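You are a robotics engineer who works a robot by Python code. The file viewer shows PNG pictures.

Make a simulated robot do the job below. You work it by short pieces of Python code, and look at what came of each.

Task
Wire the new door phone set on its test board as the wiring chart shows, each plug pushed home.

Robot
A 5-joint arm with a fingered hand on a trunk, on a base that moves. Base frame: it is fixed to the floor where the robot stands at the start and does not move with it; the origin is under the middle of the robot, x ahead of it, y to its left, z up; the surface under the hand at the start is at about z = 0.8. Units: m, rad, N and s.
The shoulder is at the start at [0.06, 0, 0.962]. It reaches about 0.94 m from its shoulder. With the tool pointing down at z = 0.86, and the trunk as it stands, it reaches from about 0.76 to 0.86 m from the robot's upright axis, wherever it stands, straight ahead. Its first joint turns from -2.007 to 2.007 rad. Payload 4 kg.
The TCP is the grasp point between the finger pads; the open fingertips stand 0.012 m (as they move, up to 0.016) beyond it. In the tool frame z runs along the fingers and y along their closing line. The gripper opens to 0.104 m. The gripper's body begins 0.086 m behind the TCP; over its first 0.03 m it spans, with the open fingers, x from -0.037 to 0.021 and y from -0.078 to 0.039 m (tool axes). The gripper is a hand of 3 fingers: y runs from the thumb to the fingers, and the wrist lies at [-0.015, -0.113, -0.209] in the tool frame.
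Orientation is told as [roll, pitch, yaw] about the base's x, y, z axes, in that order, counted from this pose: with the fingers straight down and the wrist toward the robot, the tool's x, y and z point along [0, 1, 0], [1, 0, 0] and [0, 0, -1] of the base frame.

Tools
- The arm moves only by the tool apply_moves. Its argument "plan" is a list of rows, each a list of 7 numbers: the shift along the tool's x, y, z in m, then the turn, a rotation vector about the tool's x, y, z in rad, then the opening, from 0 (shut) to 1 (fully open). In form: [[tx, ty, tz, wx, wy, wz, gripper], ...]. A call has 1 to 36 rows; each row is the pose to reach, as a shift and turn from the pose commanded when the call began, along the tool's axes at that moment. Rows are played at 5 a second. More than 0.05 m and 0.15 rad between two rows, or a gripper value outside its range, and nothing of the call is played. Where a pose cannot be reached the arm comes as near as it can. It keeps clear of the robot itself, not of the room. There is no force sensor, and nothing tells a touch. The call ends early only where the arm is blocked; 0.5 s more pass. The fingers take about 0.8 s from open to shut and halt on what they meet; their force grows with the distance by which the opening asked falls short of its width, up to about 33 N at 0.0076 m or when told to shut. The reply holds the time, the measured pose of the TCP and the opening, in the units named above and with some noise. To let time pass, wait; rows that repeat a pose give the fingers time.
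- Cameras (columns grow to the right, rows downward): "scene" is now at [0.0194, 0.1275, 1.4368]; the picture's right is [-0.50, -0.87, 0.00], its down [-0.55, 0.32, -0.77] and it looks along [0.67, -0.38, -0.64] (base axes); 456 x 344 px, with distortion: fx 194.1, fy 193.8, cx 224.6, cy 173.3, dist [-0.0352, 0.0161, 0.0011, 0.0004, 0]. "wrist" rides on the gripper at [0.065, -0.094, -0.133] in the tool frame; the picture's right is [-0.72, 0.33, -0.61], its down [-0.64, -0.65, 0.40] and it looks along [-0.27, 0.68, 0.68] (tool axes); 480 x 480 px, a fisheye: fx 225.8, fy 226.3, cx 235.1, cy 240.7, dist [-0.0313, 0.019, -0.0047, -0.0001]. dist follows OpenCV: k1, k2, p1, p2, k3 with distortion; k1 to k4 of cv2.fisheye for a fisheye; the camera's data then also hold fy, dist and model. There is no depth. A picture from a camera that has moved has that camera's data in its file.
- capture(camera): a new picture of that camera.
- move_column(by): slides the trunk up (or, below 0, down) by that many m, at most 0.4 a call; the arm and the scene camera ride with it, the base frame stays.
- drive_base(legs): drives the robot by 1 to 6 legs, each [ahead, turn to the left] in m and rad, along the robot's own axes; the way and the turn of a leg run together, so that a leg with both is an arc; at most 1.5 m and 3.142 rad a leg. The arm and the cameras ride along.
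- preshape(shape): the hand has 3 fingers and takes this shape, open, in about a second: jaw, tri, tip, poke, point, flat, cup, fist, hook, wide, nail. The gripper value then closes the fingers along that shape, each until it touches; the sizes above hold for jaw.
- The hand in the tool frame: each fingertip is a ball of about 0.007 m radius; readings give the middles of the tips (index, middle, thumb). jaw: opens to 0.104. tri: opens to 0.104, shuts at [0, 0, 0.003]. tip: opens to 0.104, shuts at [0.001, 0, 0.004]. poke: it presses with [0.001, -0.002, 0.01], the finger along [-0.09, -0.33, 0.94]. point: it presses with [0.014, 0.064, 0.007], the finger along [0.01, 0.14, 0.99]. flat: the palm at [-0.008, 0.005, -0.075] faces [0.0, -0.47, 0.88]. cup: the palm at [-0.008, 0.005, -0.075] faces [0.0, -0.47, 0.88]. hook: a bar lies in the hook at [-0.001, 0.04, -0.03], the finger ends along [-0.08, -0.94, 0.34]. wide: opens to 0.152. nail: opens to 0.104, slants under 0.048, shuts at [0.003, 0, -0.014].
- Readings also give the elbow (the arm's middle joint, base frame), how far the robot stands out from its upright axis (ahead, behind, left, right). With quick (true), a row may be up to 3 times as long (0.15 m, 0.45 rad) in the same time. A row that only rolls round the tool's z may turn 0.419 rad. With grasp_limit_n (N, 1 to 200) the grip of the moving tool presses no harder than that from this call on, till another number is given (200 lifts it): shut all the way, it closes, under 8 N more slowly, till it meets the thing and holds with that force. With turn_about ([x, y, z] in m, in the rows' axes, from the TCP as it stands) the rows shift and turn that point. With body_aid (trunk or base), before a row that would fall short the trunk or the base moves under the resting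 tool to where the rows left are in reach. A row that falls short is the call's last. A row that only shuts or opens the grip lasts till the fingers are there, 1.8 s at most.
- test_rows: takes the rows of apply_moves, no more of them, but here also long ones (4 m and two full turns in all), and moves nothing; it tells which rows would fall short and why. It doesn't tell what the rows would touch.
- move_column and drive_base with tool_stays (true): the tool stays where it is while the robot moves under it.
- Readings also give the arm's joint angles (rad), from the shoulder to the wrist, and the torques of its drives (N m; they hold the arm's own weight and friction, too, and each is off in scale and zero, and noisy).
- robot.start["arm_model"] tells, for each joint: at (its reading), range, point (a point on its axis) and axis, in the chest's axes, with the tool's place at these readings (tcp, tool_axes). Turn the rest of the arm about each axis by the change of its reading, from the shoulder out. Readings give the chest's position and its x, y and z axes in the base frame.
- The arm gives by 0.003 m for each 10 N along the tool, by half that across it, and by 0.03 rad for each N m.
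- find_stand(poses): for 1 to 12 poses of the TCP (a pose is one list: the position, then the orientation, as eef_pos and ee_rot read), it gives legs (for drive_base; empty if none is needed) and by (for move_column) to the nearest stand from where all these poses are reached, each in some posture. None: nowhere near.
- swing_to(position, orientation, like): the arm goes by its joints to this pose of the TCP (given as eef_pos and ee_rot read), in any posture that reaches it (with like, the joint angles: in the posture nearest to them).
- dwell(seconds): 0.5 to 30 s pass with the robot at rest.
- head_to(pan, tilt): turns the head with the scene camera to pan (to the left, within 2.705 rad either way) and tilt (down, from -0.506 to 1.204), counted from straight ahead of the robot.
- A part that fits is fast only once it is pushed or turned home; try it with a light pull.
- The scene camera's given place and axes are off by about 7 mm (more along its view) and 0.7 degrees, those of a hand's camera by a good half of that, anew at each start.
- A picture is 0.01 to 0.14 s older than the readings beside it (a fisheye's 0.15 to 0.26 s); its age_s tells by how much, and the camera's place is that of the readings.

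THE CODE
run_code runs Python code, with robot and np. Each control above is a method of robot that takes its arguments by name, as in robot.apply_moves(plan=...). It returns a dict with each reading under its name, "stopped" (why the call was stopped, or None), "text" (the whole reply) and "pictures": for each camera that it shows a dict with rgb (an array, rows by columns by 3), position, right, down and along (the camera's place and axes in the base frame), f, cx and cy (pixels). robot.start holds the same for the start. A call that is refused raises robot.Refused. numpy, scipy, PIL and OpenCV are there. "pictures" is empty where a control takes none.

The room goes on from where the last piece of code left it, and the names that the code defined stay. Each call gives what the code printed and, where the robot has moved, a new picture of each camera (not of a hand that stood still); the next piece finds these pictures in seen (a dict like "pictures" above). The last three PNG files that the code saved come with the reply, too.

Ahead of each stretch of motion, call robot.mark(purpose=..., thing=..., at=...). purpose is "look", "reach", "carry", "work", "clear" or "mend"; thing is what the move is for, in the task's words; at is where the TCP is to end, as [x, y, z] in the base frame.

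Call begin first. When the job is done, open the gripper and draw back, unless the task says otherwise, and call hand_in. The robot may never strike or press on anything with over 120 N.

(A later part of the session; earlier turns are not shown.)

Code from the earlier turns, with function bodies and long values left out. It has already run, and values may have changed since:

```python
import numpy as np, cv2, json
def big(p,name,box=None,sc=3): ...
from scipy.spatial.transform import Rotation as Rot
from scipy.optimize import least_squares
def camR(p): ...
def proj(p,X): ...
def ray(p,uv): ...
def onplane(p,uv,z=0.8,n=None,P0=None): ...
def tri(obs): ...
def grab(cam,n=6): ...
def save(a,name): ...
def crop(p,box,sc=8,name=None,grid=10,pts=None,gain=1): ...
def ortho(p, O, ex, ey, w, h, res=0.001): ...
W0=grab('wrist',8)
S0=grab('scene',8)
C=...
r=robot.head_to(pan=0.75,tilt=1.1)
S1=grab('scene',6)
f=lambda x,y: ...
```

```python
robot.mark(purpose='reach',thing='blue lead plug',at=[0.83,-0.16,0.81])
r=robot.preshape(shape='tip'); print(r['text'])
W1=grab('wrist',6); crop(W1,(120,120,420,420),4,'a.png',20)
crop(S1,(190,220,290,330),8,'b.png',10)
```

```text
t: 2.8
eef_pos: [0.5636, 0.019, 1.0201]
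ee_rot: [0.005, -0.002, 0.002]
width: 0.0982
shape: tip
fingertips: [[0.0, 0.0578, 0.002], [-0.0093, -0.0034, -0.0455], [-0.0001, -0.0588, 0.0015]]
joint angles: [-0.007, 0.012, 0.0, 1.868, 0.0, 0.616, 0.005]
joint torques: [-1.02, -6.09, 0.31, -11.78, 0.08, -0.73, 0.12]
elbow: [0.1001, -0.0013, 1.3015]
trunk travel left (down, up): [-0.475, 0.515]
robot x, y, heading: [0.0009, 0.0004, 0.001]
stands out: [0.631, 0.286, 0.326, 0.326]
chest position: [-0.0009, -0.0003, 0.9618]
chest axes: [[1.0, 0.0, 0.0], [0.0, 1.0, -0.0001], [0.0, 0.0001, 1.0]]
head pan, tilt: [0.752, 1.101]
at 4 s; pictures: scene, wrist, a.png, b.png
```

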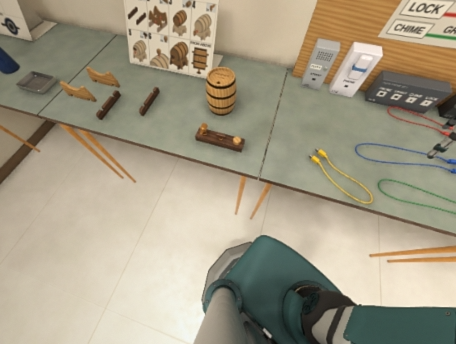

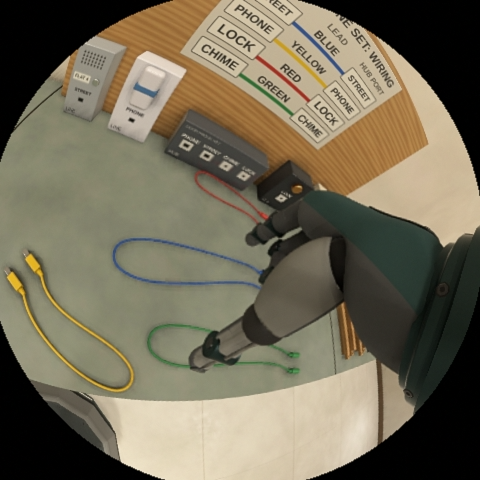

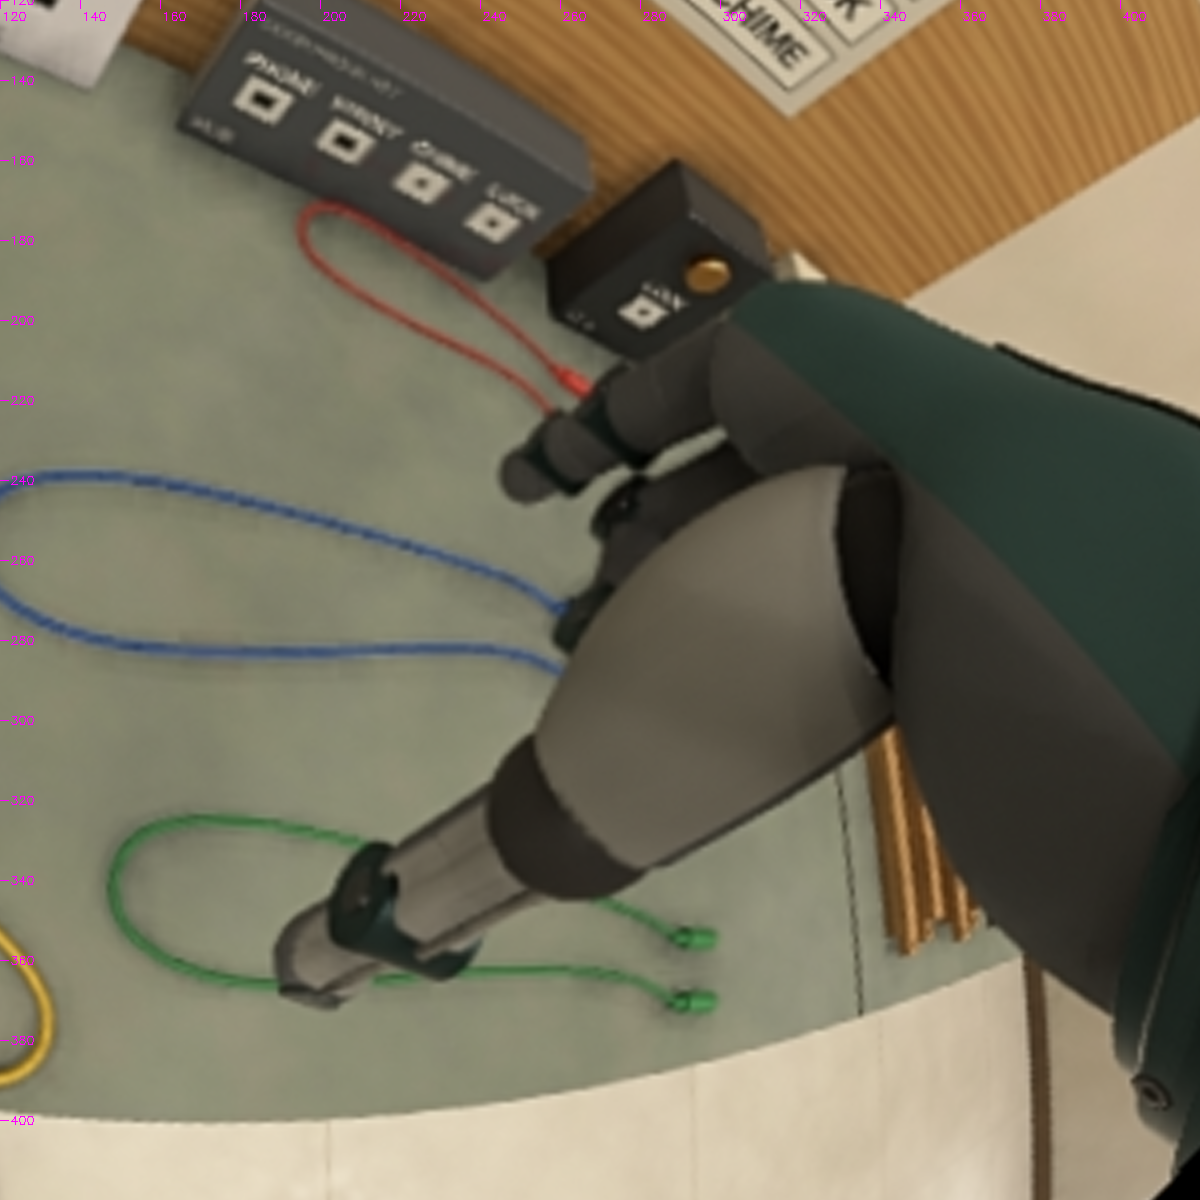

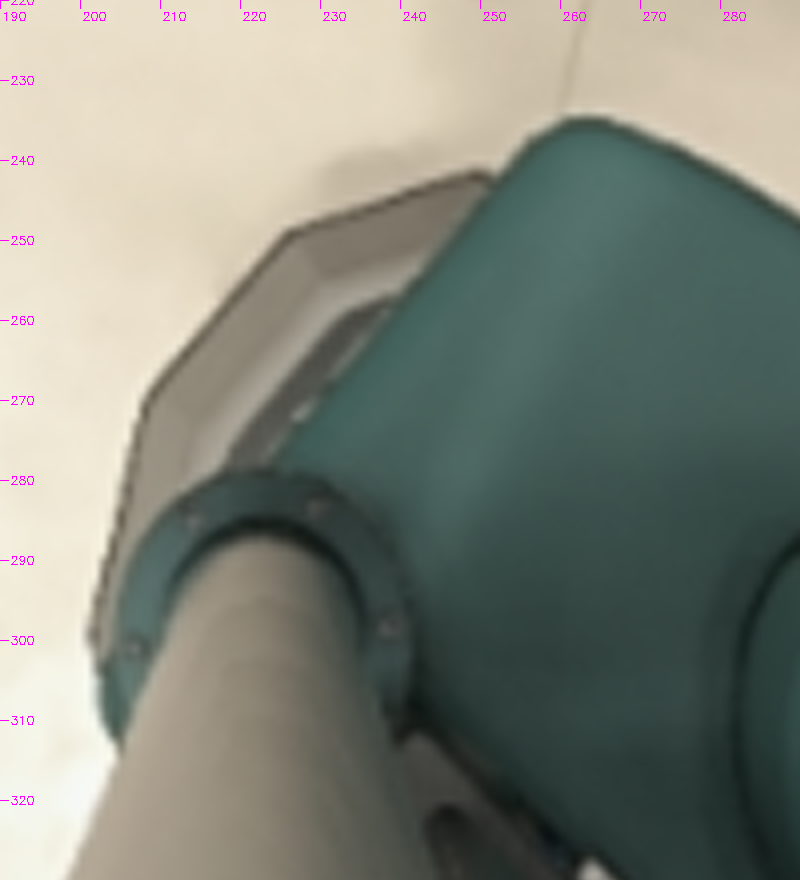

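```python
AM=robot.start['arm_model']; JI=[0,1,3,5,6]
Q0=np.array(AM['at'])[JI]; JP=np.array(AM['point'])[JI]; JA=np.array(AM['axis'])[JI]; JA/=np.linalg.norm(JA,axis=1)[:,None]
JR=np.array(AM['range'])[JI]; T0p=np.array(AM['tcp']); T0R=Rot.from_matrix(np.array(AM['tool_axes']).T).as_matrix()
R00=np.array([[0,1,0],[1,0,0],[0,0,-1.]]).T
def rv(v): return Rot.from_rotvec(v).as_matrix()
def rpy2R(e): return Rot.from_euler('xyz',e).as_matrix()@R00
def R2rpy(R): return Rot.from_matrix(R@R00.T).as_euler('xyz')
def fk_chest(q,full=False):
    R=np.eye(3);t=np.zeros(3);pts=[]
    for i in range(5):
        pts.append(R@JP[i]+t)
        Ri=rv(JA[i]*(q[i]-Q0[i])); ti=JP[i]-Ri@JP[i]
        t=R@ti+t;R=R@Ri
    return (R@T0p+t,R@T0R,np.array(pts)) if full else (R@T0p+t,R@T0R)
class St: pass
ST=St()
def upd(r):
    ST.r=r; ST.p=np.array(r['eef_pos']); ST.R=rpy2R(r['ee_rot']); ST.q=np.array(r['joint angles'])[JI]
    ST.cp=np.array(r['chest position']); ST.cR=Rot.from_matrix(np.array(r['chest axes']).T).as_matrix(); ST.base=np.array(r['robot x, y, heading'])
    return r
def fk(q,full=False,cp=None,cR=None):
    cp=ST.cp if cp is None else cp; cR=ST.cR if cR is None else cR
    o=fk_chest(q,full)
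    return (cR@o[0]+cp,cR@o[1])+((o[2]@cR.T+cp,) if full else ())
upd(r)
p,R=fk(ST.q);print(p-ST.p,Rot.from_matrix(R.T@ST.R).as_rotvec())
Aax=T0R.T@JA[4]; Wt=T0R.T@(JP[3]-T0p); print('roll axis',Aax,'wrist',Wt)
print('cam in tool',ST.R.T@(W1['position']-ST.p),(camR(W1)@ST.R).round(4))
def rows_from(poses,p0,R0,g):
    g=np.broadcast_to(g,(len(poses),))
    return [[*map(float,R0.T@(p-p0)),*map(float,Rot.from_matrix(R0.T@R).as_rotvec()),float(gi)] for (p,R),gi in zip(poses,g)]
qs=[ST.q+np.array([0.3,0.3,-0.4,0.3,1.0])*s for s in np.linspace(0.1,1,10)]
t=robot.test_rows(plan=rows_from([fk(q) for q in qs],ST.p,ST.R,1));print(t['text'],[k for k in t])
p,R=fk(qs[-1])
for d in(0.01,0.02,0.04,0.08):
    t=robot.test_rows(plan=rows_from([(p,rv([0,0,d])@R)],ST.p,ST.R,1));print(d,t['text'])
```

```text
[-0.00045574 -0.00059308 -0.00079138] [-0.00199687  0.00195881  0.00090468]
roll axis [-5.93210530e-05  6.01822109e-01  7.98630169e-01] wrist [-0.01514206 -0.11353918 -0.20925798]
cam in tool [ 0.0655479  -0.09380642 -0.13176179] [[-0.7176  0.3293 -0.6137]
 [-0.6424 -0.6535  0.4005]
 [-0.2693  0.6816  0.6805]]
every row is in reach
fingertips at the last pose, as now bent (base frame): [[0.661, -0.182, 0.998], [0.617, -0.156, 1.059], [0.611, -0.084, 1.04]] ['stopped', 'text', 'every row is in reach', 'fingertips at the last pose, as now bent (base frame)', 'pictures']
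0.01 every row is in reach
fingertips at the last pose, as now bent (base frame): [[0.661, -0.182, 0.998], [0.617, -0.156, 1.059], [0.61, -0.084, 1.04]]
0.02 every row is in reach
fingertips at the last pose, as now bent (base frame): [[0.662, -0.181, 0.998], [0.617, -0.156, 1.059], [0.61, -0.084, 1.04]]
0.04 every row is in reach
fingertips at the last pose, as now bent (base frame): [[0.662, -0.181, 0.998], [0.618, -0.157, 1.059], [0.609, -0.085, 1.04]]
0.08 every row is in reach
fingertips at the last pose, as now bent (base frame): [[0.664, -0.18, 0.998], [0.619, -0.157, 1.059], [0.607, -0.086, 1.04]]
at 6 s; pictures: scene, wrist
```

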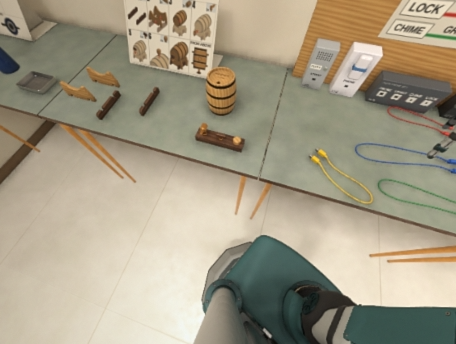

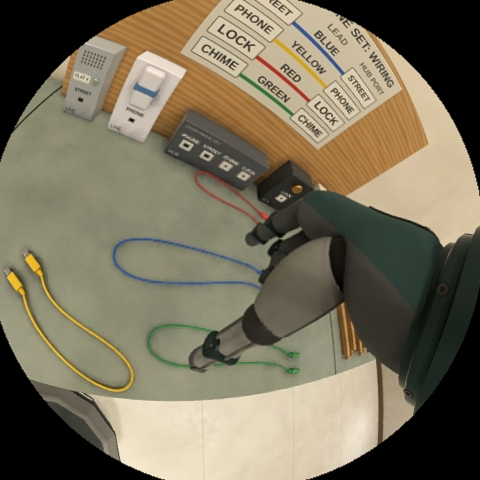

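```python
PSI=np.radians(25.6)
def BF():
    return np.array([[np.cos(PSI),-np.sin(PSI),0],[np.sin(PSI),np.cos(PSI),0],[0,0,1]])
def b2w(v): return np.asarray(v,float)@BF().T
def w2b(v): return np.asarray(v,float)@BF()
def hd(a): return np.array([np.cos(a+PSI),np.sin(a+PSI),0.])   # direction, angle from the board normal
def ang(v): return (np.arctan2(v[1],v[0])-PSI+np.pi)%(2*np.pi)-np.pi
D=np.degrees; RAD=np.radians; UP=np.array([0,0,1.])
def ik(p,ofun,q0=None,cp=None,cR=None,w=0.2,off=None):
    q0=ST.q if q0 is None else np.asarray(q0,float)
    lo=JR[:,0]+0.01;hi=JR[:,1]-0.01;lo[2]=0.30
    def res(q):
        P,R=fk(q,cp=cp,cR=cR)
        if off is not None: P=P+R@off
        return np.r_[P-p,w*np.asarray(ofun(R,q))]
    s=least_squares(res,np.clip(q0,lo+1e-4,hi-1e-4),bounds=(lo,hi),xtol=1e-12,ftol=1e-12)
    return s.x,np.abs(s.fun).max()
def o_grasp(ydir): # closing line level, along the angle ydir (board frame)
    return lambda R,q:[R[2,1],(ang(R[:,1])-ydir+np.pi)%(2*np.pi)-np.pi]
def o_plug(ut,adir,pitch=0.): # plug axis ut (tool frame) along adir
    return lambda R,q:[np.arcsin((R@ut)[2])-pitch,(ang(R@ut)-adir+np.pi)%(2*np.pi)-np.pi]
def o_ar(al,q7): return lambda R,q:[q[1]+q[2]+q[3]-al,q[4]-q7]
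def par(q): return np.r_[fk(q)[0],q[1]+q[2]+q[3],q[4]]
def desc(q,cp=None,cR=None):
    P,R,J=fk(q,True,cp,cR)
    cam=P+R@np.array([0.065,-0.094,-0.133])
    return 'q %s tcp %s tilt %.1f ytilt %.1f ydir %.1f wrist %s elbow %s cam %s'%(q.round(2),w2b(P).round(3),D(np.arctan2(R[2,0],-R[2,2])),D(np.arcsin(R[2,1])),D(ang(R[:,1])),w2b(J[3]).round(3),w2b(J[2]).round(3),w2b(cam).round(3))
CMD=St(); CMD.p=ST.p.copy(); CMD.R=ST.R.copy(); CMD.q=ST.q.copy(); CMD.g=1.0
CMD.q,_=ik(CMD.p,lambda R,q:Rot.from_matrix(R.T@CMD.R).as_rotvec())
LOG=[]
def plan_path(wps,v=0.04,wv=0.12,blend=0.35,nmin=2,ease=True):
    # wps: 5-vectors (x,y,z,pitch sum,roll); polyline with rounded corners, eased in time
    q,_=ik(CMD.p,lambda R,q:Rot.from_matrix(R.T@CMD.R).as_rotvec(),CMD.q)
    s0=np.r_[CMD.p,q[1]+q[2]+q[3],q[4]]
    P=[s0]+[np.asarray(w,float) for w in wps]
    pts=[P[0]]
    for i in range(1,len(P)-1):
        a=P[i]+(P[i-1]-P[i])*blend;b=P[i]+(P[i+1]-P[i])*blend
        pts+=list(np.linspace(pts[-1],a,8)[1:])
        for t in np.linspace(0,1,9)[1:]: pts.append((1-t)**2*a+2*t*(1-t)*P[i]+t*t*b)
    pts+=list(np.linspace(pts[-1],P[-1],12)[1:]); pts=np.array(pts)
    qs=[];qq=q
    for x in pts:
        qq,e=ik(x[:3],o_ar(x[3],x[4]),qq)
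        if e>5e-4: raise RuntimeError('unreachable %s %.4f q %s'%(w2b(x[:3]).round(3),e,qq.round(2)))
        qs.append(qq)
    Rs=[fk(x)[1] for x in qs]
    ds=[max(np.linalg.norm(pts[i+1,:3]-pts[i,:3])/v,np.linalg.norm(Rot.from_matrix(Rs[i].T@Rs[i+1]).as_rotvec())/wv,1e-6) for i in range(len(pts)-1)]
    S=np.r_[0,np.cumsum(ds)]
    N=max(nmin,int(np.ceil(S[-1]+(1.5 if ease else 0))))
    wgt=np.ones(N)
    if ease and N>=4: wgt[0]=0.5;wgt[-1]=0.35;wgt[-2]=0.75
    ss=np.cumsum(wgt)/wgt.sum()*S[-1]
    out=[];qq=q
    for s_ in ss:
        x=np.array([np.interp(s_,S,pts[:,k]) for k in range(5)])
        qq,e=ik(x[:3],o_ar(x[3],x[4]),qq);out.append(qq)
    return out
def play(qs,g=None,poses=None,**kw):
    if poses is None: poses=[fk(q) for q in qs]
    n=len(poses)
    if g is None: g=CMD.g
    gs=np.linspace(CMD.g,g,n+1)[1:] if np.isscalar(g) else np.asarray(g,float)
    for i in range(0,n,36):
        r=robot.apply_moves(plan=rows_from(poses[i:i+36],CMD.p,CMD.R,gs[i:i+36]),**kw); upd(r)
        j=min(i+36,n)-1
        CMD.p,CMD.R=poses[j][0].copy(),poses[j][1].copy();CMD.g=float(gs[j]);CMD.q=ST.q.copy()
        LOG.append((r['t'],CMD.p.copy(),CMD.R.copy(),ST.p.copy(),ST.R.copy(),ST.q.copy(),ST.cp.copy(),r['joint torques']))
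        if r['stopped']: print('STOPPED',r['stopped'],r['text']);break
    print('t %.1f tcp(b) %s  meas-cmd mm %s mrad %s w %.4f chest z %.4f'%(r['t'],w2b(ST.p).round(4),(w2b(ST.p-CMD.p)*1e3).round(1),(Rot.from_matrix(ST.R@CMD.R.T).as_rotvec()*1e3).round(0),r['width'],ST.cp[2]))
    return r
def go(wps,g=None,v=0.04,wv=0.12,blend=0.35,nmin=2,**kw): return play(plan_path(wps,v,wv,blend,nmin),g,**kw)
def tview(p,c,z,w=0.12,h=0.12,res=0.0002,grid=0.01):
    # top view in the board frame (up = n, left = l) about c=(n,l)
    im=ortho(p,b2w([c[0],c[1],z]),-hd(np.pi/2),-hd(0),w,h,res);H,W=im.shape[:2]
    for l in np.arange(np.ceil((c[1]-w/2)/grid),(c[1]+w/2)/grid)*grid:
        X=int(round(W/2-(l-c[1])/res));cv2.line(im,(X,0),(X,7),(255,0,255),1);cv2.putText(im,'%d'%round(l*1000),(X-12,20),0,0.38,(255,0,255),1)
    for n in np.arange(np.ceil((c[0]-h/2)/grid),(c[0]+h/2)/grid)*grid:
        Y=int(round(H/2-(n-c[0])/res));cv2.line(im,(0,Y),(7,Y),(255,0,255),1);cv2.putText(im,'%d'%round(n*1000),(9,Y+4),0,0.38,(255,0,255),1)
    return im
save(np.hstack([tview(p,(0.525,0.0),0.81) for p in(W0,S1)]),'a.png')
save(tview(W0,(0.68,-0.25),0.80,1.0,0.66,0.0008,0.05),'b.png')
```

```text
at 6 s; pictures: a.png, b.png
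```

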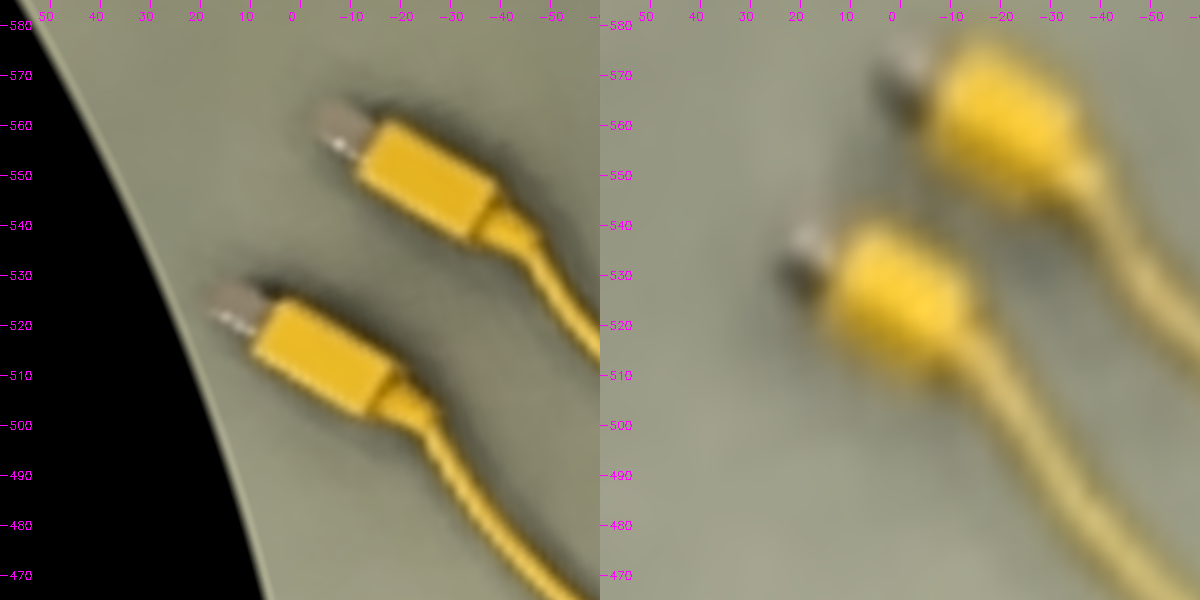

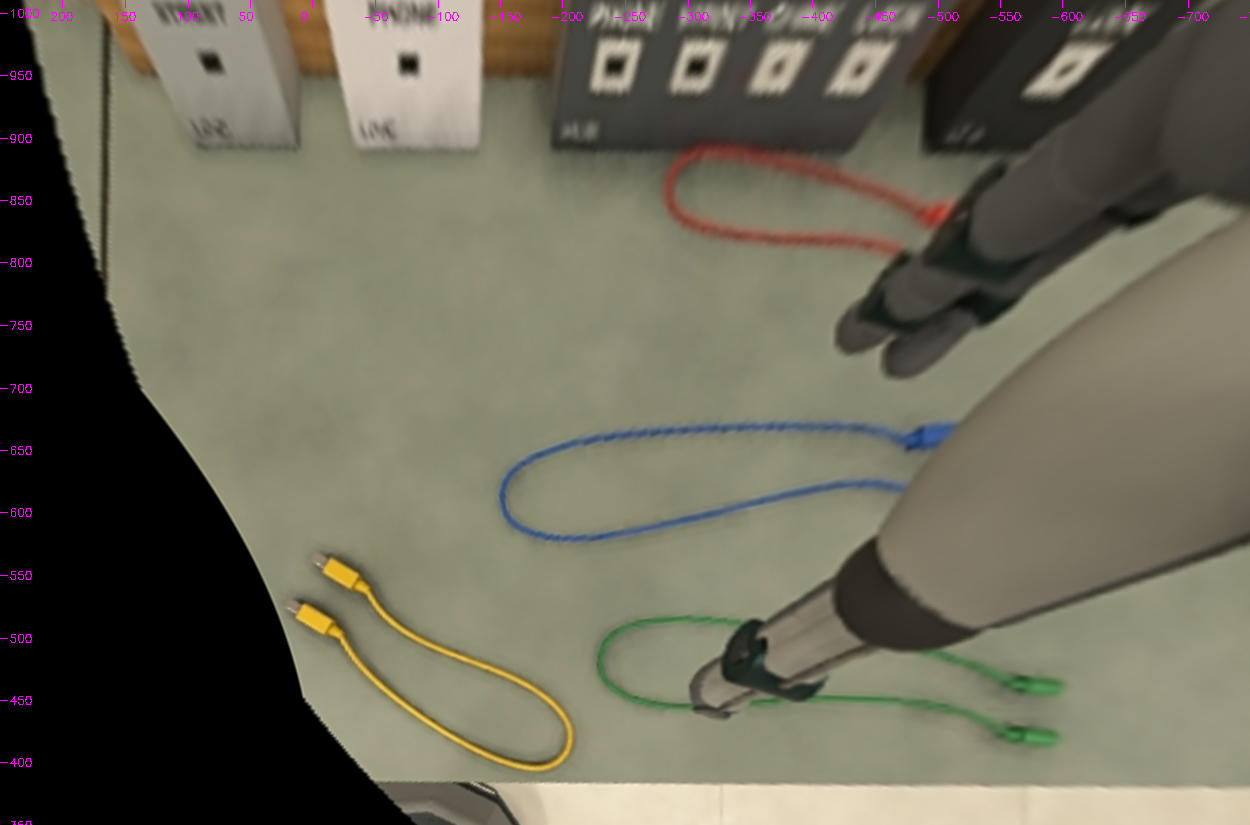

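```python
Y1=b2w([0.549,-0.025,0.807])
q,e=ik(Y1,o_grasp(RAD(-30)));print(desc(q),e)
qh,e=ik(Y1+UP*0.09,o_grasp(RAD(-30)),q);print(desc(qh),e)
robot.mark(purpose='reach',thing='yellow lead, first plug',at=Y1.tolist())
r=go([par(qh)],g=0.36);print(r['text'])
V=[W0]
def look(n=5):
    p=grab('wrist',n); p['tp']=ST.p.copy();p['tR']=ST.R.copy();p['base']=ST.base.copy();p['tips']=np.array(ST.r['fingertips']);V.append(p);return p
W0['tp']=np.array(robot.start['eef_pos']);W0['tR']=rpy2R(robot.start['ee_rot']);W0['base']=np.array(robot.start['robot x, y, heading'])
p=look();crop(p,(0,0,480,480),3,'a.png',20)
save(tview(p,(0.535,-0.01),0.81),'b.png')
print('cam in tool',ST.R.T@(p['position']-ST.p),(camR(p)@ST.R).round(4))
```

```text
q [-0.38  0.29  2.29 -0.18  0.59] tcp [ 0.549 -0.025  0.807] tilt 21.9 ytilt -0.0 ydir -30.0 wrist [ 0.405 -0.048  0.995] elbow [ 0.186 -0.034  1.276] cam [0.473 0.031 0.955] 6.738527185575756e-13
q [-0.38  0.08  2.23  0.09  0.59] tcp [ 0.549 -0.025  0.897] tilt 21.9 ytilt -0.0 ydir -30.0 wrist [ 0.405 -0.048  1.085] elbow [ 0.118 -0.03   1.297] cam [0.473 0.031 1.045] 2.1171953079601735e-13
t 8.5 tcp(b) [ 0.5491 -0.0246  0.8977]  meas-cmd mm [0.1 0.4 0.7] mrad [-5.  2.  4.] w 0.0383 chest z 0.9618
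t: 8.5
eef_pos: [0.5058, 0.2151, 0.8977]
ee_rot: [0.378, 0.002, -0.073]
width: 0.0383
shape: tip
fingertips: [[-0.0001, 0.0238, 0.0042], [-0.0093, -0.0037, -0.0476], [-0.0009, -0.0275, 0.0032]]
joint angles: [-0.384, 0.082, 0.0, 2.227, 0.0, 0.101, 0.585]
joint torques: [-1.04, -6.15, 0.05, -10.27, 0.13, -0.75, 0.19]
elbow: [0.1226, 0.0237, 1.2981]
joints allow a turn about the tool's z of: [0.0, 0.0]
trunk travel left (down, up): [-0.475, 0.515]
robot x, y, heading: [0.0009, 0.0004, 0.001]
stands out: [0.555, 0.286, 0.326, 0.326]
chest position: [-0.0009, -0.0003, 0.9618]
chest axes: [[1.0, 0.0, 0.0], [0.0, 1.0, -0.0001], [0.0, 0.0001, 1.0]]
head pan, tilt: [0.752, 1.101]
cam in tool [ 0.06338751 -0.09435049 -0.13343774] [[-0.7191  0.3255 -0.6139]
 [-0.6405 -0.6534  0.4037]
 [-0.2697  0.6835  0.6784]]
at 9 s; pictures: scene, wrist, a.png, b.png
```

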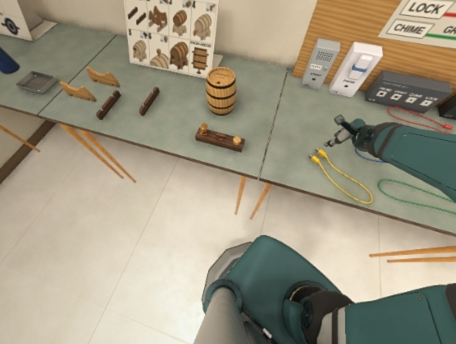

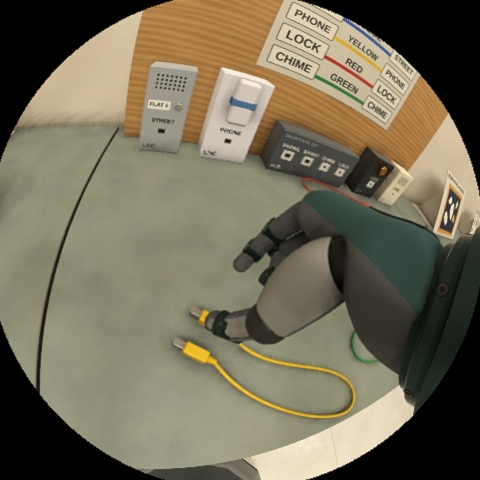

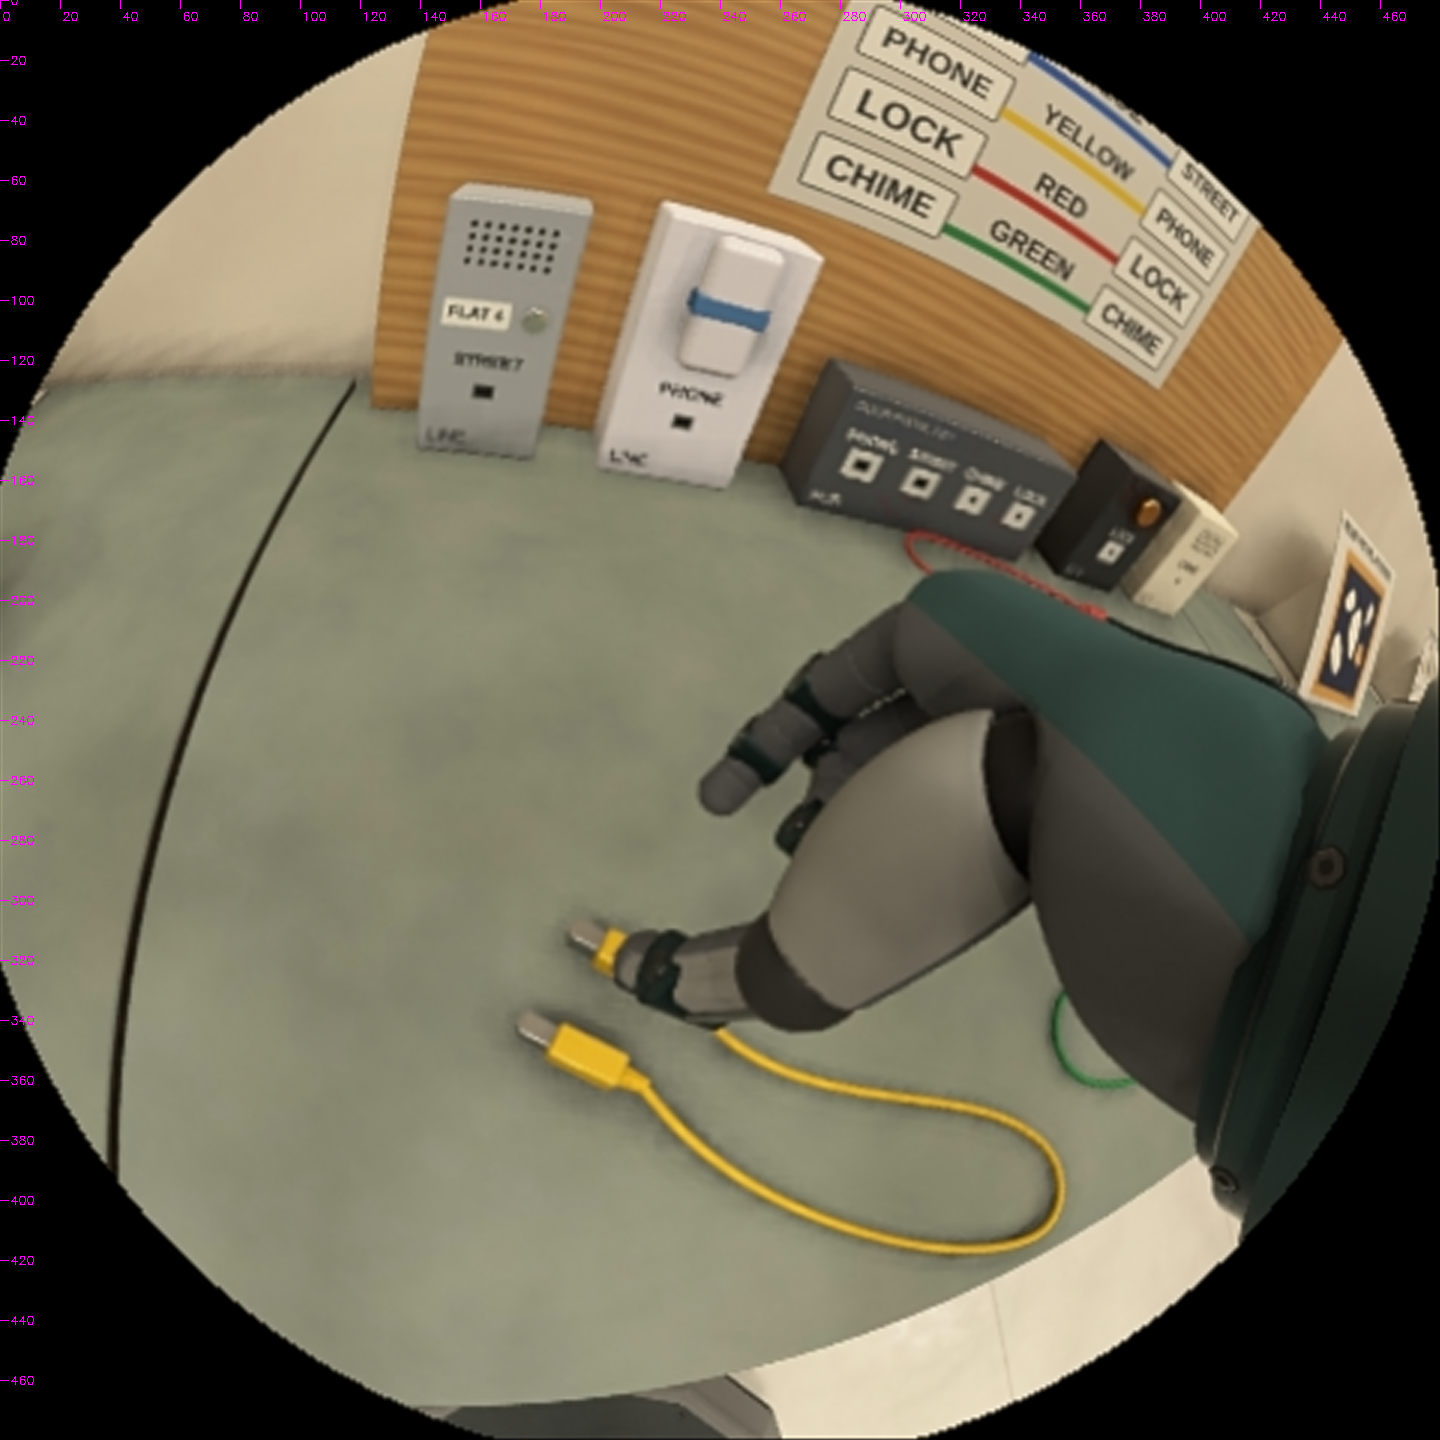

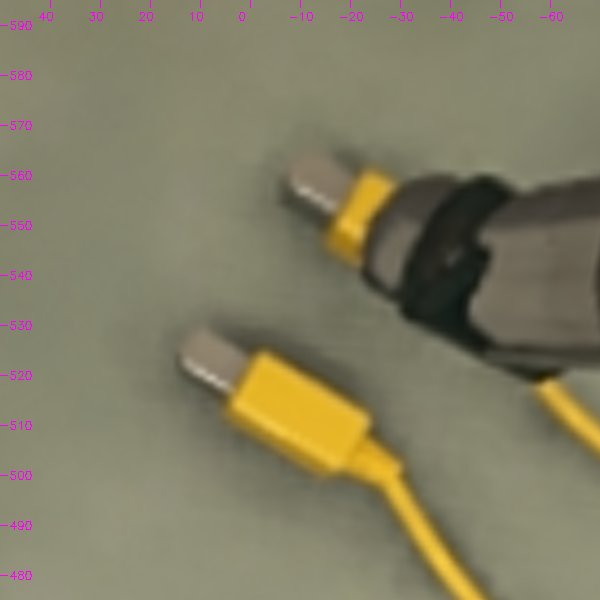

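```python
def fview(p,c,w=0.12,h=0.08,res=0.0002,grid=0.01):
    # front view of the plane n=c[0]; c=(n,l,z)
    im=ortho(p,b2w(c),-hd(np.pi/2),-UP,w,h,res);H,W=im.shape[:2]
    if grid:
      for l in np.arange(np.ceil((c[1]-w/2)/grid),(c[1]+w/2)/grid)*grid:
        X=int(round(W/2-(l-c[1])/res));cv2.line(im,(X,0),(X,7),(255,0,255),1);cv2.putText(im,'%d'%round(l*1000),(X-12,20),0,0.38,(255,0,255),1)
      for n in np.arange(np.ceil((c[2]-h/2)/grid),(c[2]+h/2)/grid)*grid:
        Y=int(round(H/2-(n-c[2])/res));cv2.line(im,(0,Y),(7,Y),(255,0,255),1);cv2.putText(im,'%d'%round(n*1000),(9,Y+4),0,0.38,(255,0,255),1)
    return im
print('cam in CMD',CMD.R.T@(V[1]['position']-CMD.p),(camR(V[1])@CMD.R).round(4))
save(np.vstack([fview(p,(0.892,-0.3,0.89),0.95,0.22,0.0006,0.05) for p in V]),'a.png')
save(np.vstack([fview(p,(0.95,-0.25,1.12),0.6,0.34,0.0006,0.05) for p in V]),'b.png')
save(np.hstack([crop(V[1],(165,325,225,380),12),crop(S0,(120,228,150,255.5),24),]),'c.png')
```

```text
cam in CMD [ 0.0644429  -0.0942324  -0.13392041] [[-0.7151  0.3295 -0.6164]
 [-0.6443 -0.6529  0.3984]
 [-0.2712  0.682   0.6793]]
at 9 s; pictures: a.png, b.png, c.png
```

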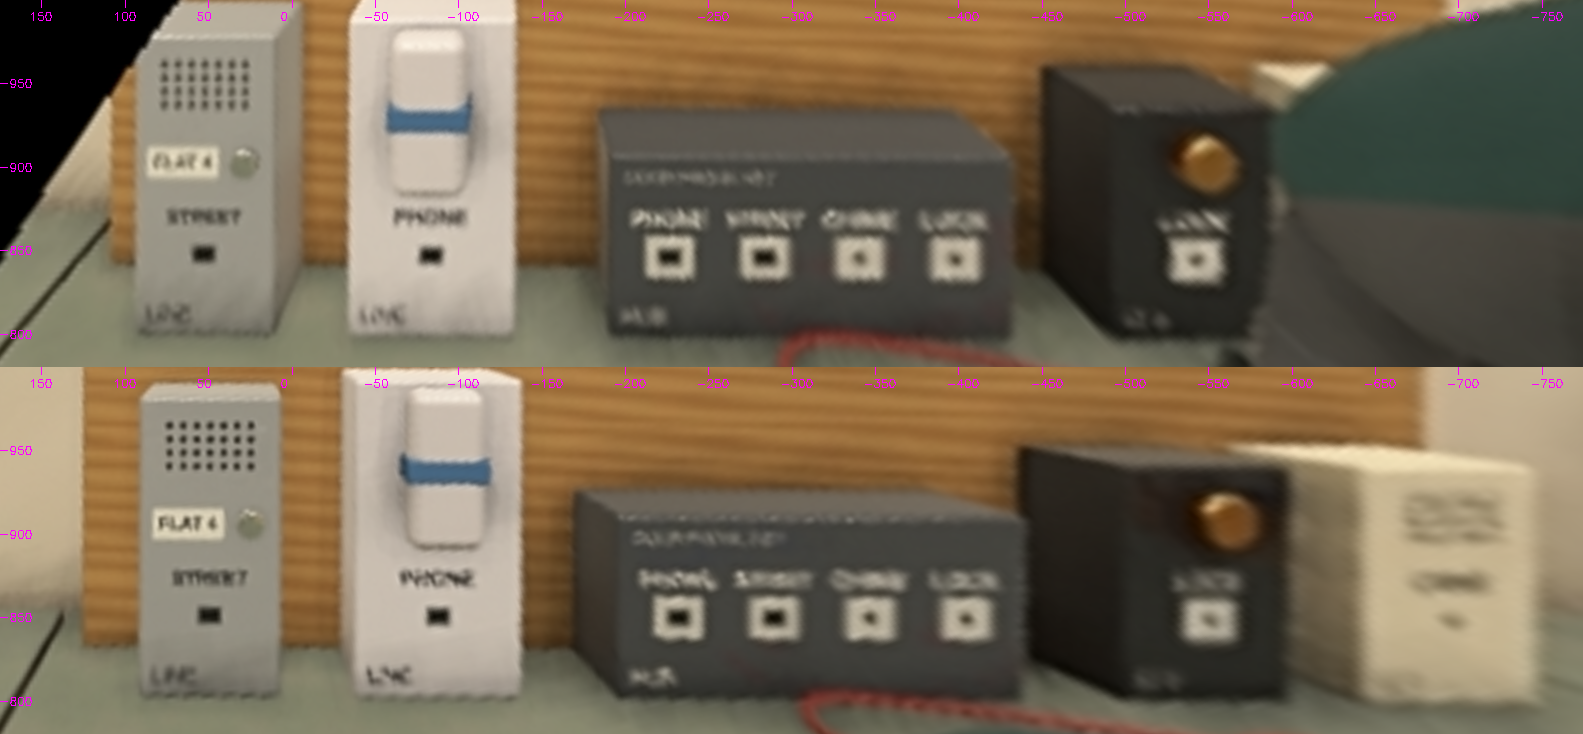

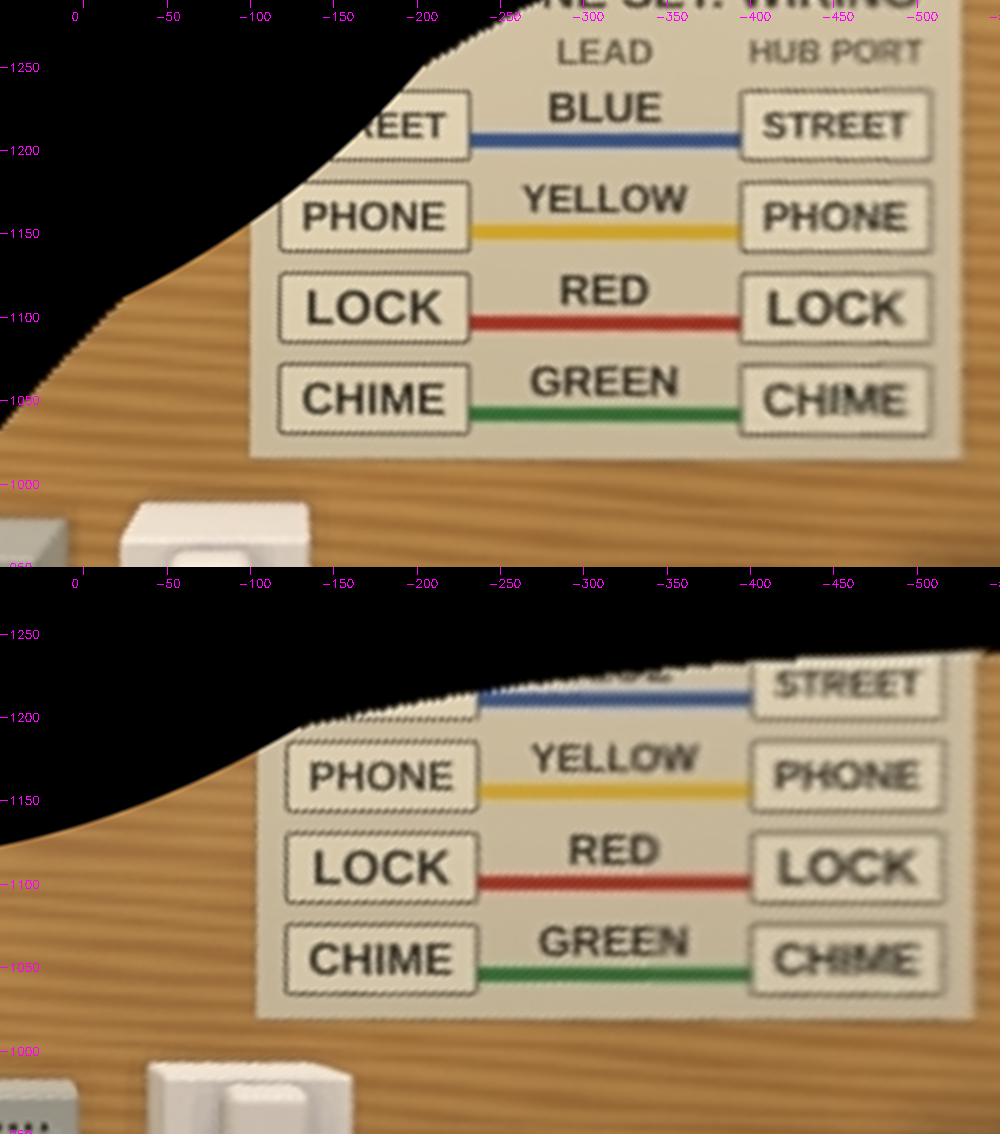

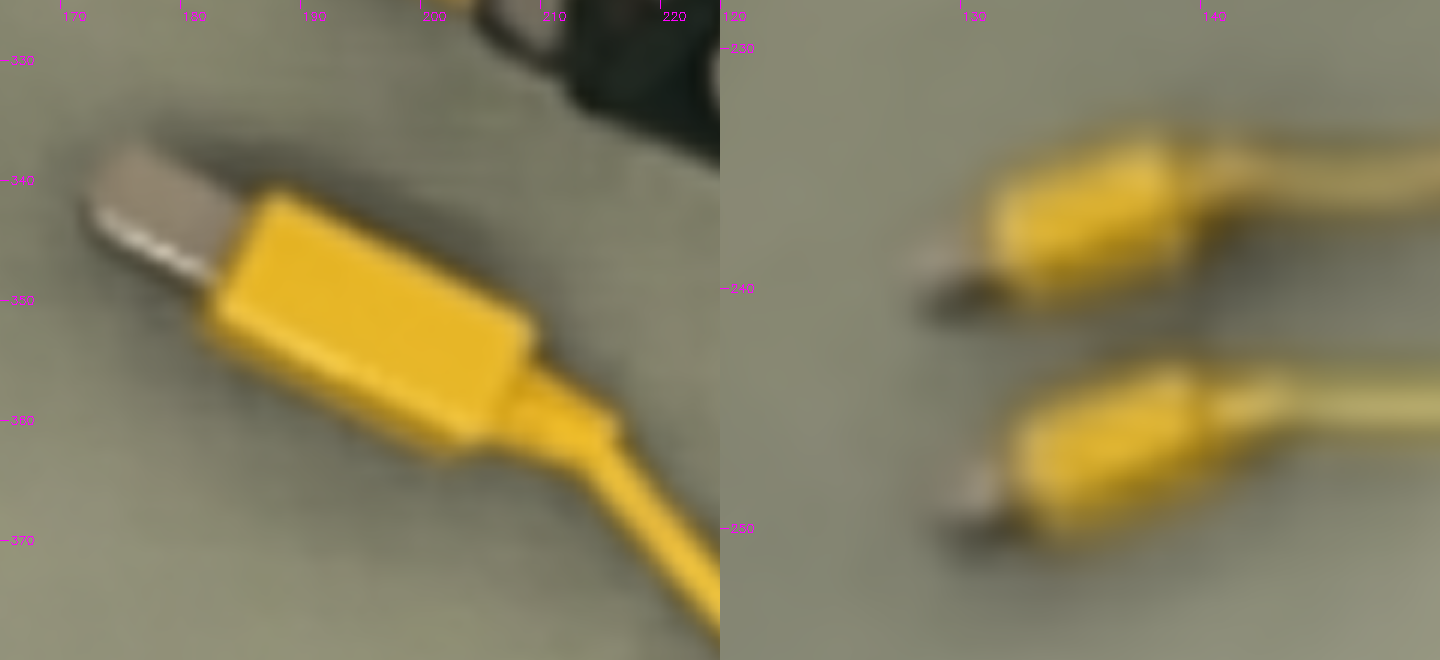

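```python
from scipy.sparse import lil_matrix
from scipy.ndimage import gaussian_filter
# landmarks in the board frame: plane id, l, z, half width, half height, reference view
LM={}
def addlm(name,pl,l,z,hw,hh,ref): LM[name]=dict(pl=pl,lz=np.array([l,z],float),hw=hw,hh=hh,ref=ref,uv=None)
PL=np.array([0.892,0.95])
CAL=St();CAL.he=np.zeros(6);CAL.stand={0:np.zeros(3)};CUR=St();CUR.stand=0
for p in V: p['stand']=0;p['d']=np.zeros(6);p['obs']={}
def stT(s):
    # odometry frame -> true board frame (x' = R x + t)
    a=CAL.stand[s] if not isinstance(s,np.ndarray) else s
    R=rv([0,0,a[2]])@BF().T; c=np.array([0.7,-0.2,0.]); return R,np.array([a[0],a[1],0])+c-rv([0,0,a[2]])@c
def camB(p,he=None,d=None,st=None):
    he=CAL.he if he is None else he; d=p['d'] if d is None else d
    Rs,ts=stT(p['stand'] if st is None else st)
    Rc=Rot.from_matrix(camR(p).T).as_matrix()
    pos=p['position']+Rc@(he[:3]+d[:3]);Rc=Rc@rv(he[3:]+d[3:])
    o=dict(p);o['position']=Rs@pos+ts;Rc=Rs@Rc;o['right'],o['down'],o['along']=Rc.T
    return o
EL=np.array([0,-1.,0]);EZ=np.array([0,0,-1.]);EN=np.array([1.,0,0])
def lmX(k): L=LM[k];return np.array([PL[L['pl']],*L['lz']])
def gray(a): return a.astype(np.float32)@np.array([0.3,0.55,0.15],np.float32)
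def orthof(p,O,ex,ey,w,h,res):
    W=2*int(round(w/res/2))+1;H=2*int(round(h/res/2))+1
    a,b=np.meshgrid((np.arange(W)-W//2)*res,(np.arange(H)-H//2)*res)
    uv=proj(p,np.asarray(O)+a.reshape(-1,1)*np.asarray(ex)+b.reshape(-1,1)*np.asarray(ey)).astype(np.float32)
    im=cv2.remap(np.asarray(p['rgb'],np.float32),uv[:,0].reshape(H,W),uv[:,1].reshape(H,W),cv2.INTER_CUBIC)
    return im,uv
HANDPOLY=np.array([[480,225],[435,228],[370,200],[325,185],[300,192],[268,215],[238,235],[225,262],[205,300],[200,330],[240,348],[285,348],[345,310],[395,385],[410,420],[480,420]],np.float32)
def visible(uv):
    uv=np.atleast_2d(uv)
    if np.hypot(uv[:,0]-235.1,uv[:,1]-240.7).max()>246 or uv.min()<2 or uv.max()>477: return False
    return all(cv2.pointPolygonTest(HANDPOLY,(float(a),float(b)),False)<0 for a,b in uv[::max(1,len(uv)//60)])
def pxcov(c,X):
    J=np.array([proj(c,X+EL*1e-3)[0]-proj(c,X)[0],proj(c,X+EZ*1e-3)[0]-proj(c,X)[0]]).T/1e-3
    Ji=np.linalg.inv(J);return Ji@Ji.T
def blur_cov(im,C,res):
    w,U=np.linalg.eigh(C);w=np.maximum(w,(0.3*res)**2);C=U@np.diag(w)@U.T/res**2
    r=int(np.ceil(3*np.sqrt(w.max())/res));x,y=np.meshgrid(np.arange(-r,r+1),np.arange(-r,r+1));Ci=np.linalg.inv(C)
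    k=np.exp(-0.5*(Ci[0,0]*x*x+2*Ci[0,1]*x*y+Ci[1,1]*y*y));return cv2.filter2D(im,-1,(k/k.sum()).astype(np.float32),borderType=cv2.BORDER_REPLICATE)
def track(i,search=0.008,thr=0.8,verbose=False):
    p=V[i];c=camB(p);obs={}
    for k,L in LM.items():
        cr=camB(V[L['ref']])
        if L['uv'] is None: L['uv']=proj(cr,lmX(k))[0]
        if L['ref']==i: obs[k]=L['uv'];continue
        if k in p.get('skip',()): continue
        X=lmX(k); Xr=onplane(cr,L['uv'],n=EN,P0=X)[0]
        dv=X-c['position'];dist=np.linalg.norm(dv)
        if dv[0]/dist<0.3: continue
        res=0.0005
        T,_=orthof(cr,Xr,EL,EZ,2*L['hw']+0.008,2*L['hh']+0.008,res)
        _,uv=orthof(c,X,EL,EZ,2*L['hw'],2*L['hh'],0.002)
        if not visible(uv): continue
        I,_=orthof(c,X,EL,EZ,2*(L['hw']+search),2*(L['hh']+search),res)
        dC=(pxcov(c,X)-pxcov(cr,Xr))*0.8**2
        T=blur_cov(gray(T),dC,res)[8:-8,8:-8];I=blur_cov(gray(I),-dC,res)
        m=cv2.matchTemplate(I,T,cv2.TM_CCOEFF_NORMED);y,x=np.unravel_index(m.argmax(),m.shape)
        if verbose: print(k,round(float(m.max()),2),end='; ')
        if m.max()<thr or x in(0,m.shape[1]-1) or y in(0,m.shape[0]-1): continue
        dx=0.5*(m[y,x-1]-m[y,x+1])/(m[y,x-1]-2*m[y,x]+m[y,x+1]);dy=0.5*(m[y-1,x]-m[y+1,x])/(m[y-1,x]-2*m[y,x]+m[y+1,x])
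        obs[k]=proj(c,X+EL*(x+dx-(m.shape[1]-1)/2)*res+EZ*(y+dy-(m.shape[0]-1)/2)*res)[0]
    p['obs']=obs;return len(obs)
SIG=St();SIG.vp=0.0005;SIG.vr=0.002;SIG.px=0.12
PTS={}  # free points: name -> dict(X, obs={view:uv})
def BA(verbose=True):
    ks=list(LM);ss=sorted(CAL.stand);nv=len(V);ps=list(PTS)
    x0=np.r_[CAL.he,PL,np.concatenate([LM[k]['lz'] for k in ks]),np.concatenate([CAL.stand[s] for s in ss]),np.concatenate([p['d'] for p in V]),np.concatenate([PTS[k]['X'] for k in ps]) if ps else []]
    oL=8;oS=oL+2*len(ks);oV=oS+3*len(ss);oP=oV+6*nv
    idx=[[ks.index(k) for k in p['obs']] for p in V];uvs=[np.array(list(p['obs'].values())).reshape(-1,2) for p in V]
    pidx=[[j for j,k in enumerate(ps) if i in PTS[k]['obs']] for i in range(nv)]
    pls=np.array([LM[k]['pl'] for k in ks])
    def rob(e):
        a=np.abs(e);return np.sign(e)*np.where(a<2,a,np.sqrt(np.maximum(4*a-4,0)))
    def res(x):
        X=np.c_[x[6:8][pls],x[oL:oS].reshape(-1,2)];out=[x[:3]/0.004,x[3:6]/0.007]
        for j,s in enumerate(ss): out.append(x[oS+3*j:oS+3*j+3]/(np.array([1e-5,1e-5,0.05]) if s==0 else np.array([0.03,0.03,0.05])))
        for i,p in enumerate(V):
            d=x[oV+6*i:oV+6*i+6];j=ss.index(p['stand']);out.append(d/np.r_[[SIG.vp]*3,[SIG.vr]*3]/p.get('loose',1))
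            c=camB(p,x[:6],d,x[oS+3*j:oS+3*j+3])
            if idx[i]: out.append(rob((proj(c,X[idx[i]])-uvs[i]).ravel()/SIG.px))
            for j in pidx[i]: out.append(rob((proj(c,x[oP+3*j:oP+3*j+3])[0]-PTS[ps[j]]['obs'][i])/PTS[ps[j]].get('sig',0.3)))
        return np.concatenate(out)
    Sp=lil_matrix((len(res(x0)),len(x0)),dtype=int);r=0
    for a in range(6): Sp[r,a]=1;r+=1
    for a in range(3*len(ss)): Sp[r,oS+a]=1;r+=1
    for i,p in enumerate(V):
        for a in range(6): Sp[r,oV+6*i+a]=1;r+=1
        j=ss.index(p['stand']);com=list(range(6))+list(range(oS+3*j,oS+3*j+3))+list(range(oV+6*i,oV+6*i+6))
        for m in idx[i]:
            for a in range(2): Sp[r,com+[6+pls[m],oL+2*m,oL+2*m+1]]=1;r+=1
        for m in pidx[i]:
            for a in range(2): Sp[r,com+[oP+3*m,oP+3*m+1,oP+3*m+2]]=1;r+=1
    from scipy.optimize._numdiff import approx_derivative,group_columns
    Sp=Sp.tocsr();grp=group_columns(Sp);x=x0.copy()
    for it in range(12):
        f=res(x);J=approx_derivative(res,x,method='2-point',abs_step=1e-7,f0=f,sparsity=(Sp,grp));H=(J.T@J).toarray()+np.eye(len(x))*1.0
        dx=-np.linalg.solve(H,J.T@f);x=x+dx
        if np.abs(dx).max()<5e-6: break
    sd=np.sqrt(np.diag(np.linalg.inv(H)))
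    CAL.he=x[:6].copy();PL[:]=x[6:8]
    for j,k in enumerate(ks): LM[k]['lz']=x[oL+2*j:oL+2*j+2].copy()
    for j,s in enumerate(ss): CAL.stand[s]=x[oS+3*j:oS+3*j+3].copy()
    for i,p in enumerate(V): p['d']=x[oV+6*i:oV+6*i+6].copy();p['sd']=sd[oV+6*i:oV+6*i+6]
    for j,k in enumerate(ps): PTS[k]['X']=x[oP+3*j:oP+3*j+3].copy();PTS[k]['sd']=sd[oP+3*j:oP+3*j+3]
    if verbose:
        print('he',(CAL.he*1e3).round(1),'+-',(sd[:6]*1e3).round(1),'planes',PL.round(4),(sd[6:8]*1e3).round(1),'stand',{s:(v*1e3).round(1).tolist() for s,v in CAL.stand.items()})
        for i in range(max(0,nv-(verbose if verbose is not True else 6)),nv):
            p=V[i];e=proj(camB(p),np.array([lmX(k) for k in p['obs']]).reshape(-1,3))-uvs[i] if idx[i] else np.zeros(1)
            print(' v',i,len(idx[i]),'rms %.2f'%np.sqrt((e**2).mean()),'d',(p['d']*1e3).round(1))
F=lambda x,y:(-0.3+(791.5-x)*0.0006,0.89-(y-367-183.5)*0.0006)
for k,x,y,hw,hh in[('street',209.5,615,.016,.013),('tSTREET',210,578,.026,.010),('flat',188,523,.024,.013),('grille',210,446,.032,.02),('line1',173,675,.016,.009),('phone',438,616,.016,.013),('tPHONE',438,578,.026,.010),('line2',389,675,.017,.009),
    ('hP',678.5,618,.021,.018),('hS',774,618,.021,.018),('hC',870,618,.021,.018),('hL',966,618,.021,.018),('lock',1210,620,.022,.018),('chime',1452,600,.026,.022),('hub',651,676,.018,.009)]:
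    addlm(k,0,*F(x,y),hw,hh,1)
G=lambda x,y:(-0.25+(500-x)*0.0006,1.12-(y-283.5)*0.0006)
for k,x,y in[('cP1',374,217),('cL1',374,308),('cC1',374,399),('cY',604,208),('cR',604,298),('cG',604,390),('cB',604,115),('cS2',836,126),('cP2',836,217),('cL2',836,308),('cC2',836,400)]:
    addlm(k,1,*G(x,y),.05,.018,0)
for it in range(2):
    for i in range(len(V)): print(track(i,verbose=it==1))
    BA()
print({k:lmX(k).round(4).tolist() for k in('street','phone','hP','hS','hC','hL','lock','chime')})
```

```text
23
24
he [ 0.5  0.6  0.2 -1.5 -2.6 -0.2] +- [3.1 3.9 3.9 4.5 4.4 4.9] planes [0.8794 0.9377] [4.6 4.9] stand {0: [-0.0, 0.0, 11.7]}
 v 0 23 rms 0.02 d [-0.   0.1 -0.1  0.7 -0.1  0.6]
 v 1 24 rms 0.02 d [ 0.  -0.1  0.1 -0.8 -0.1 -0.6]
street 1.0; tSTREET 0.97; flat 0.95; line1 0.88; phone 1.0; tPHONE 0.96; line2 0.88; hP 0.99; hS 0.99; hC 0.99; hL 0.99; lock 0.99; hub 0.95; 24
cP1 0.95; cL1 0.99; cC1 0.99; cY 0.98; cR 0.99; cG 0.98; cP2 0.99; cL2 0.99; cC2 0.99; 24
he [ 0.3  0.6  0.3 -1.2 -2.6 -0.2] +- [3.1 3.9 3.9 4.5 4.4 4.9] planes [0.8796 0.9379] [4.6 4.9] stand {0: [-0.0, 0.0, 11.1]}
 v 0 24 rms 0.02 d [-0.   0.1 -0.1  0.8 -0.1  0.6]
 v 1 24 rms 0.02 d [ 0.  -0.1  0.1 -0.9 -0.2 -0.6]
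{'street': [0.8796, 0.0514, 0.8538], 'phone': [0.8796, -0.0823, 0.8538], 'hP': [0.8796, -0.2219, 0.8532], 'hS': [0.8796, -0.2769, 0.8534], 'hC': [0.8796, -0.3321, 0.8537], 'hL': [0.8796, -0.3872, 0.8538], 'lock': [0.8796, -0.5262, 0.8533], 'chime': [0.8796, -0.6626, 0.8653]}
at 9 s; pictures: none, as the robot has not moved
```

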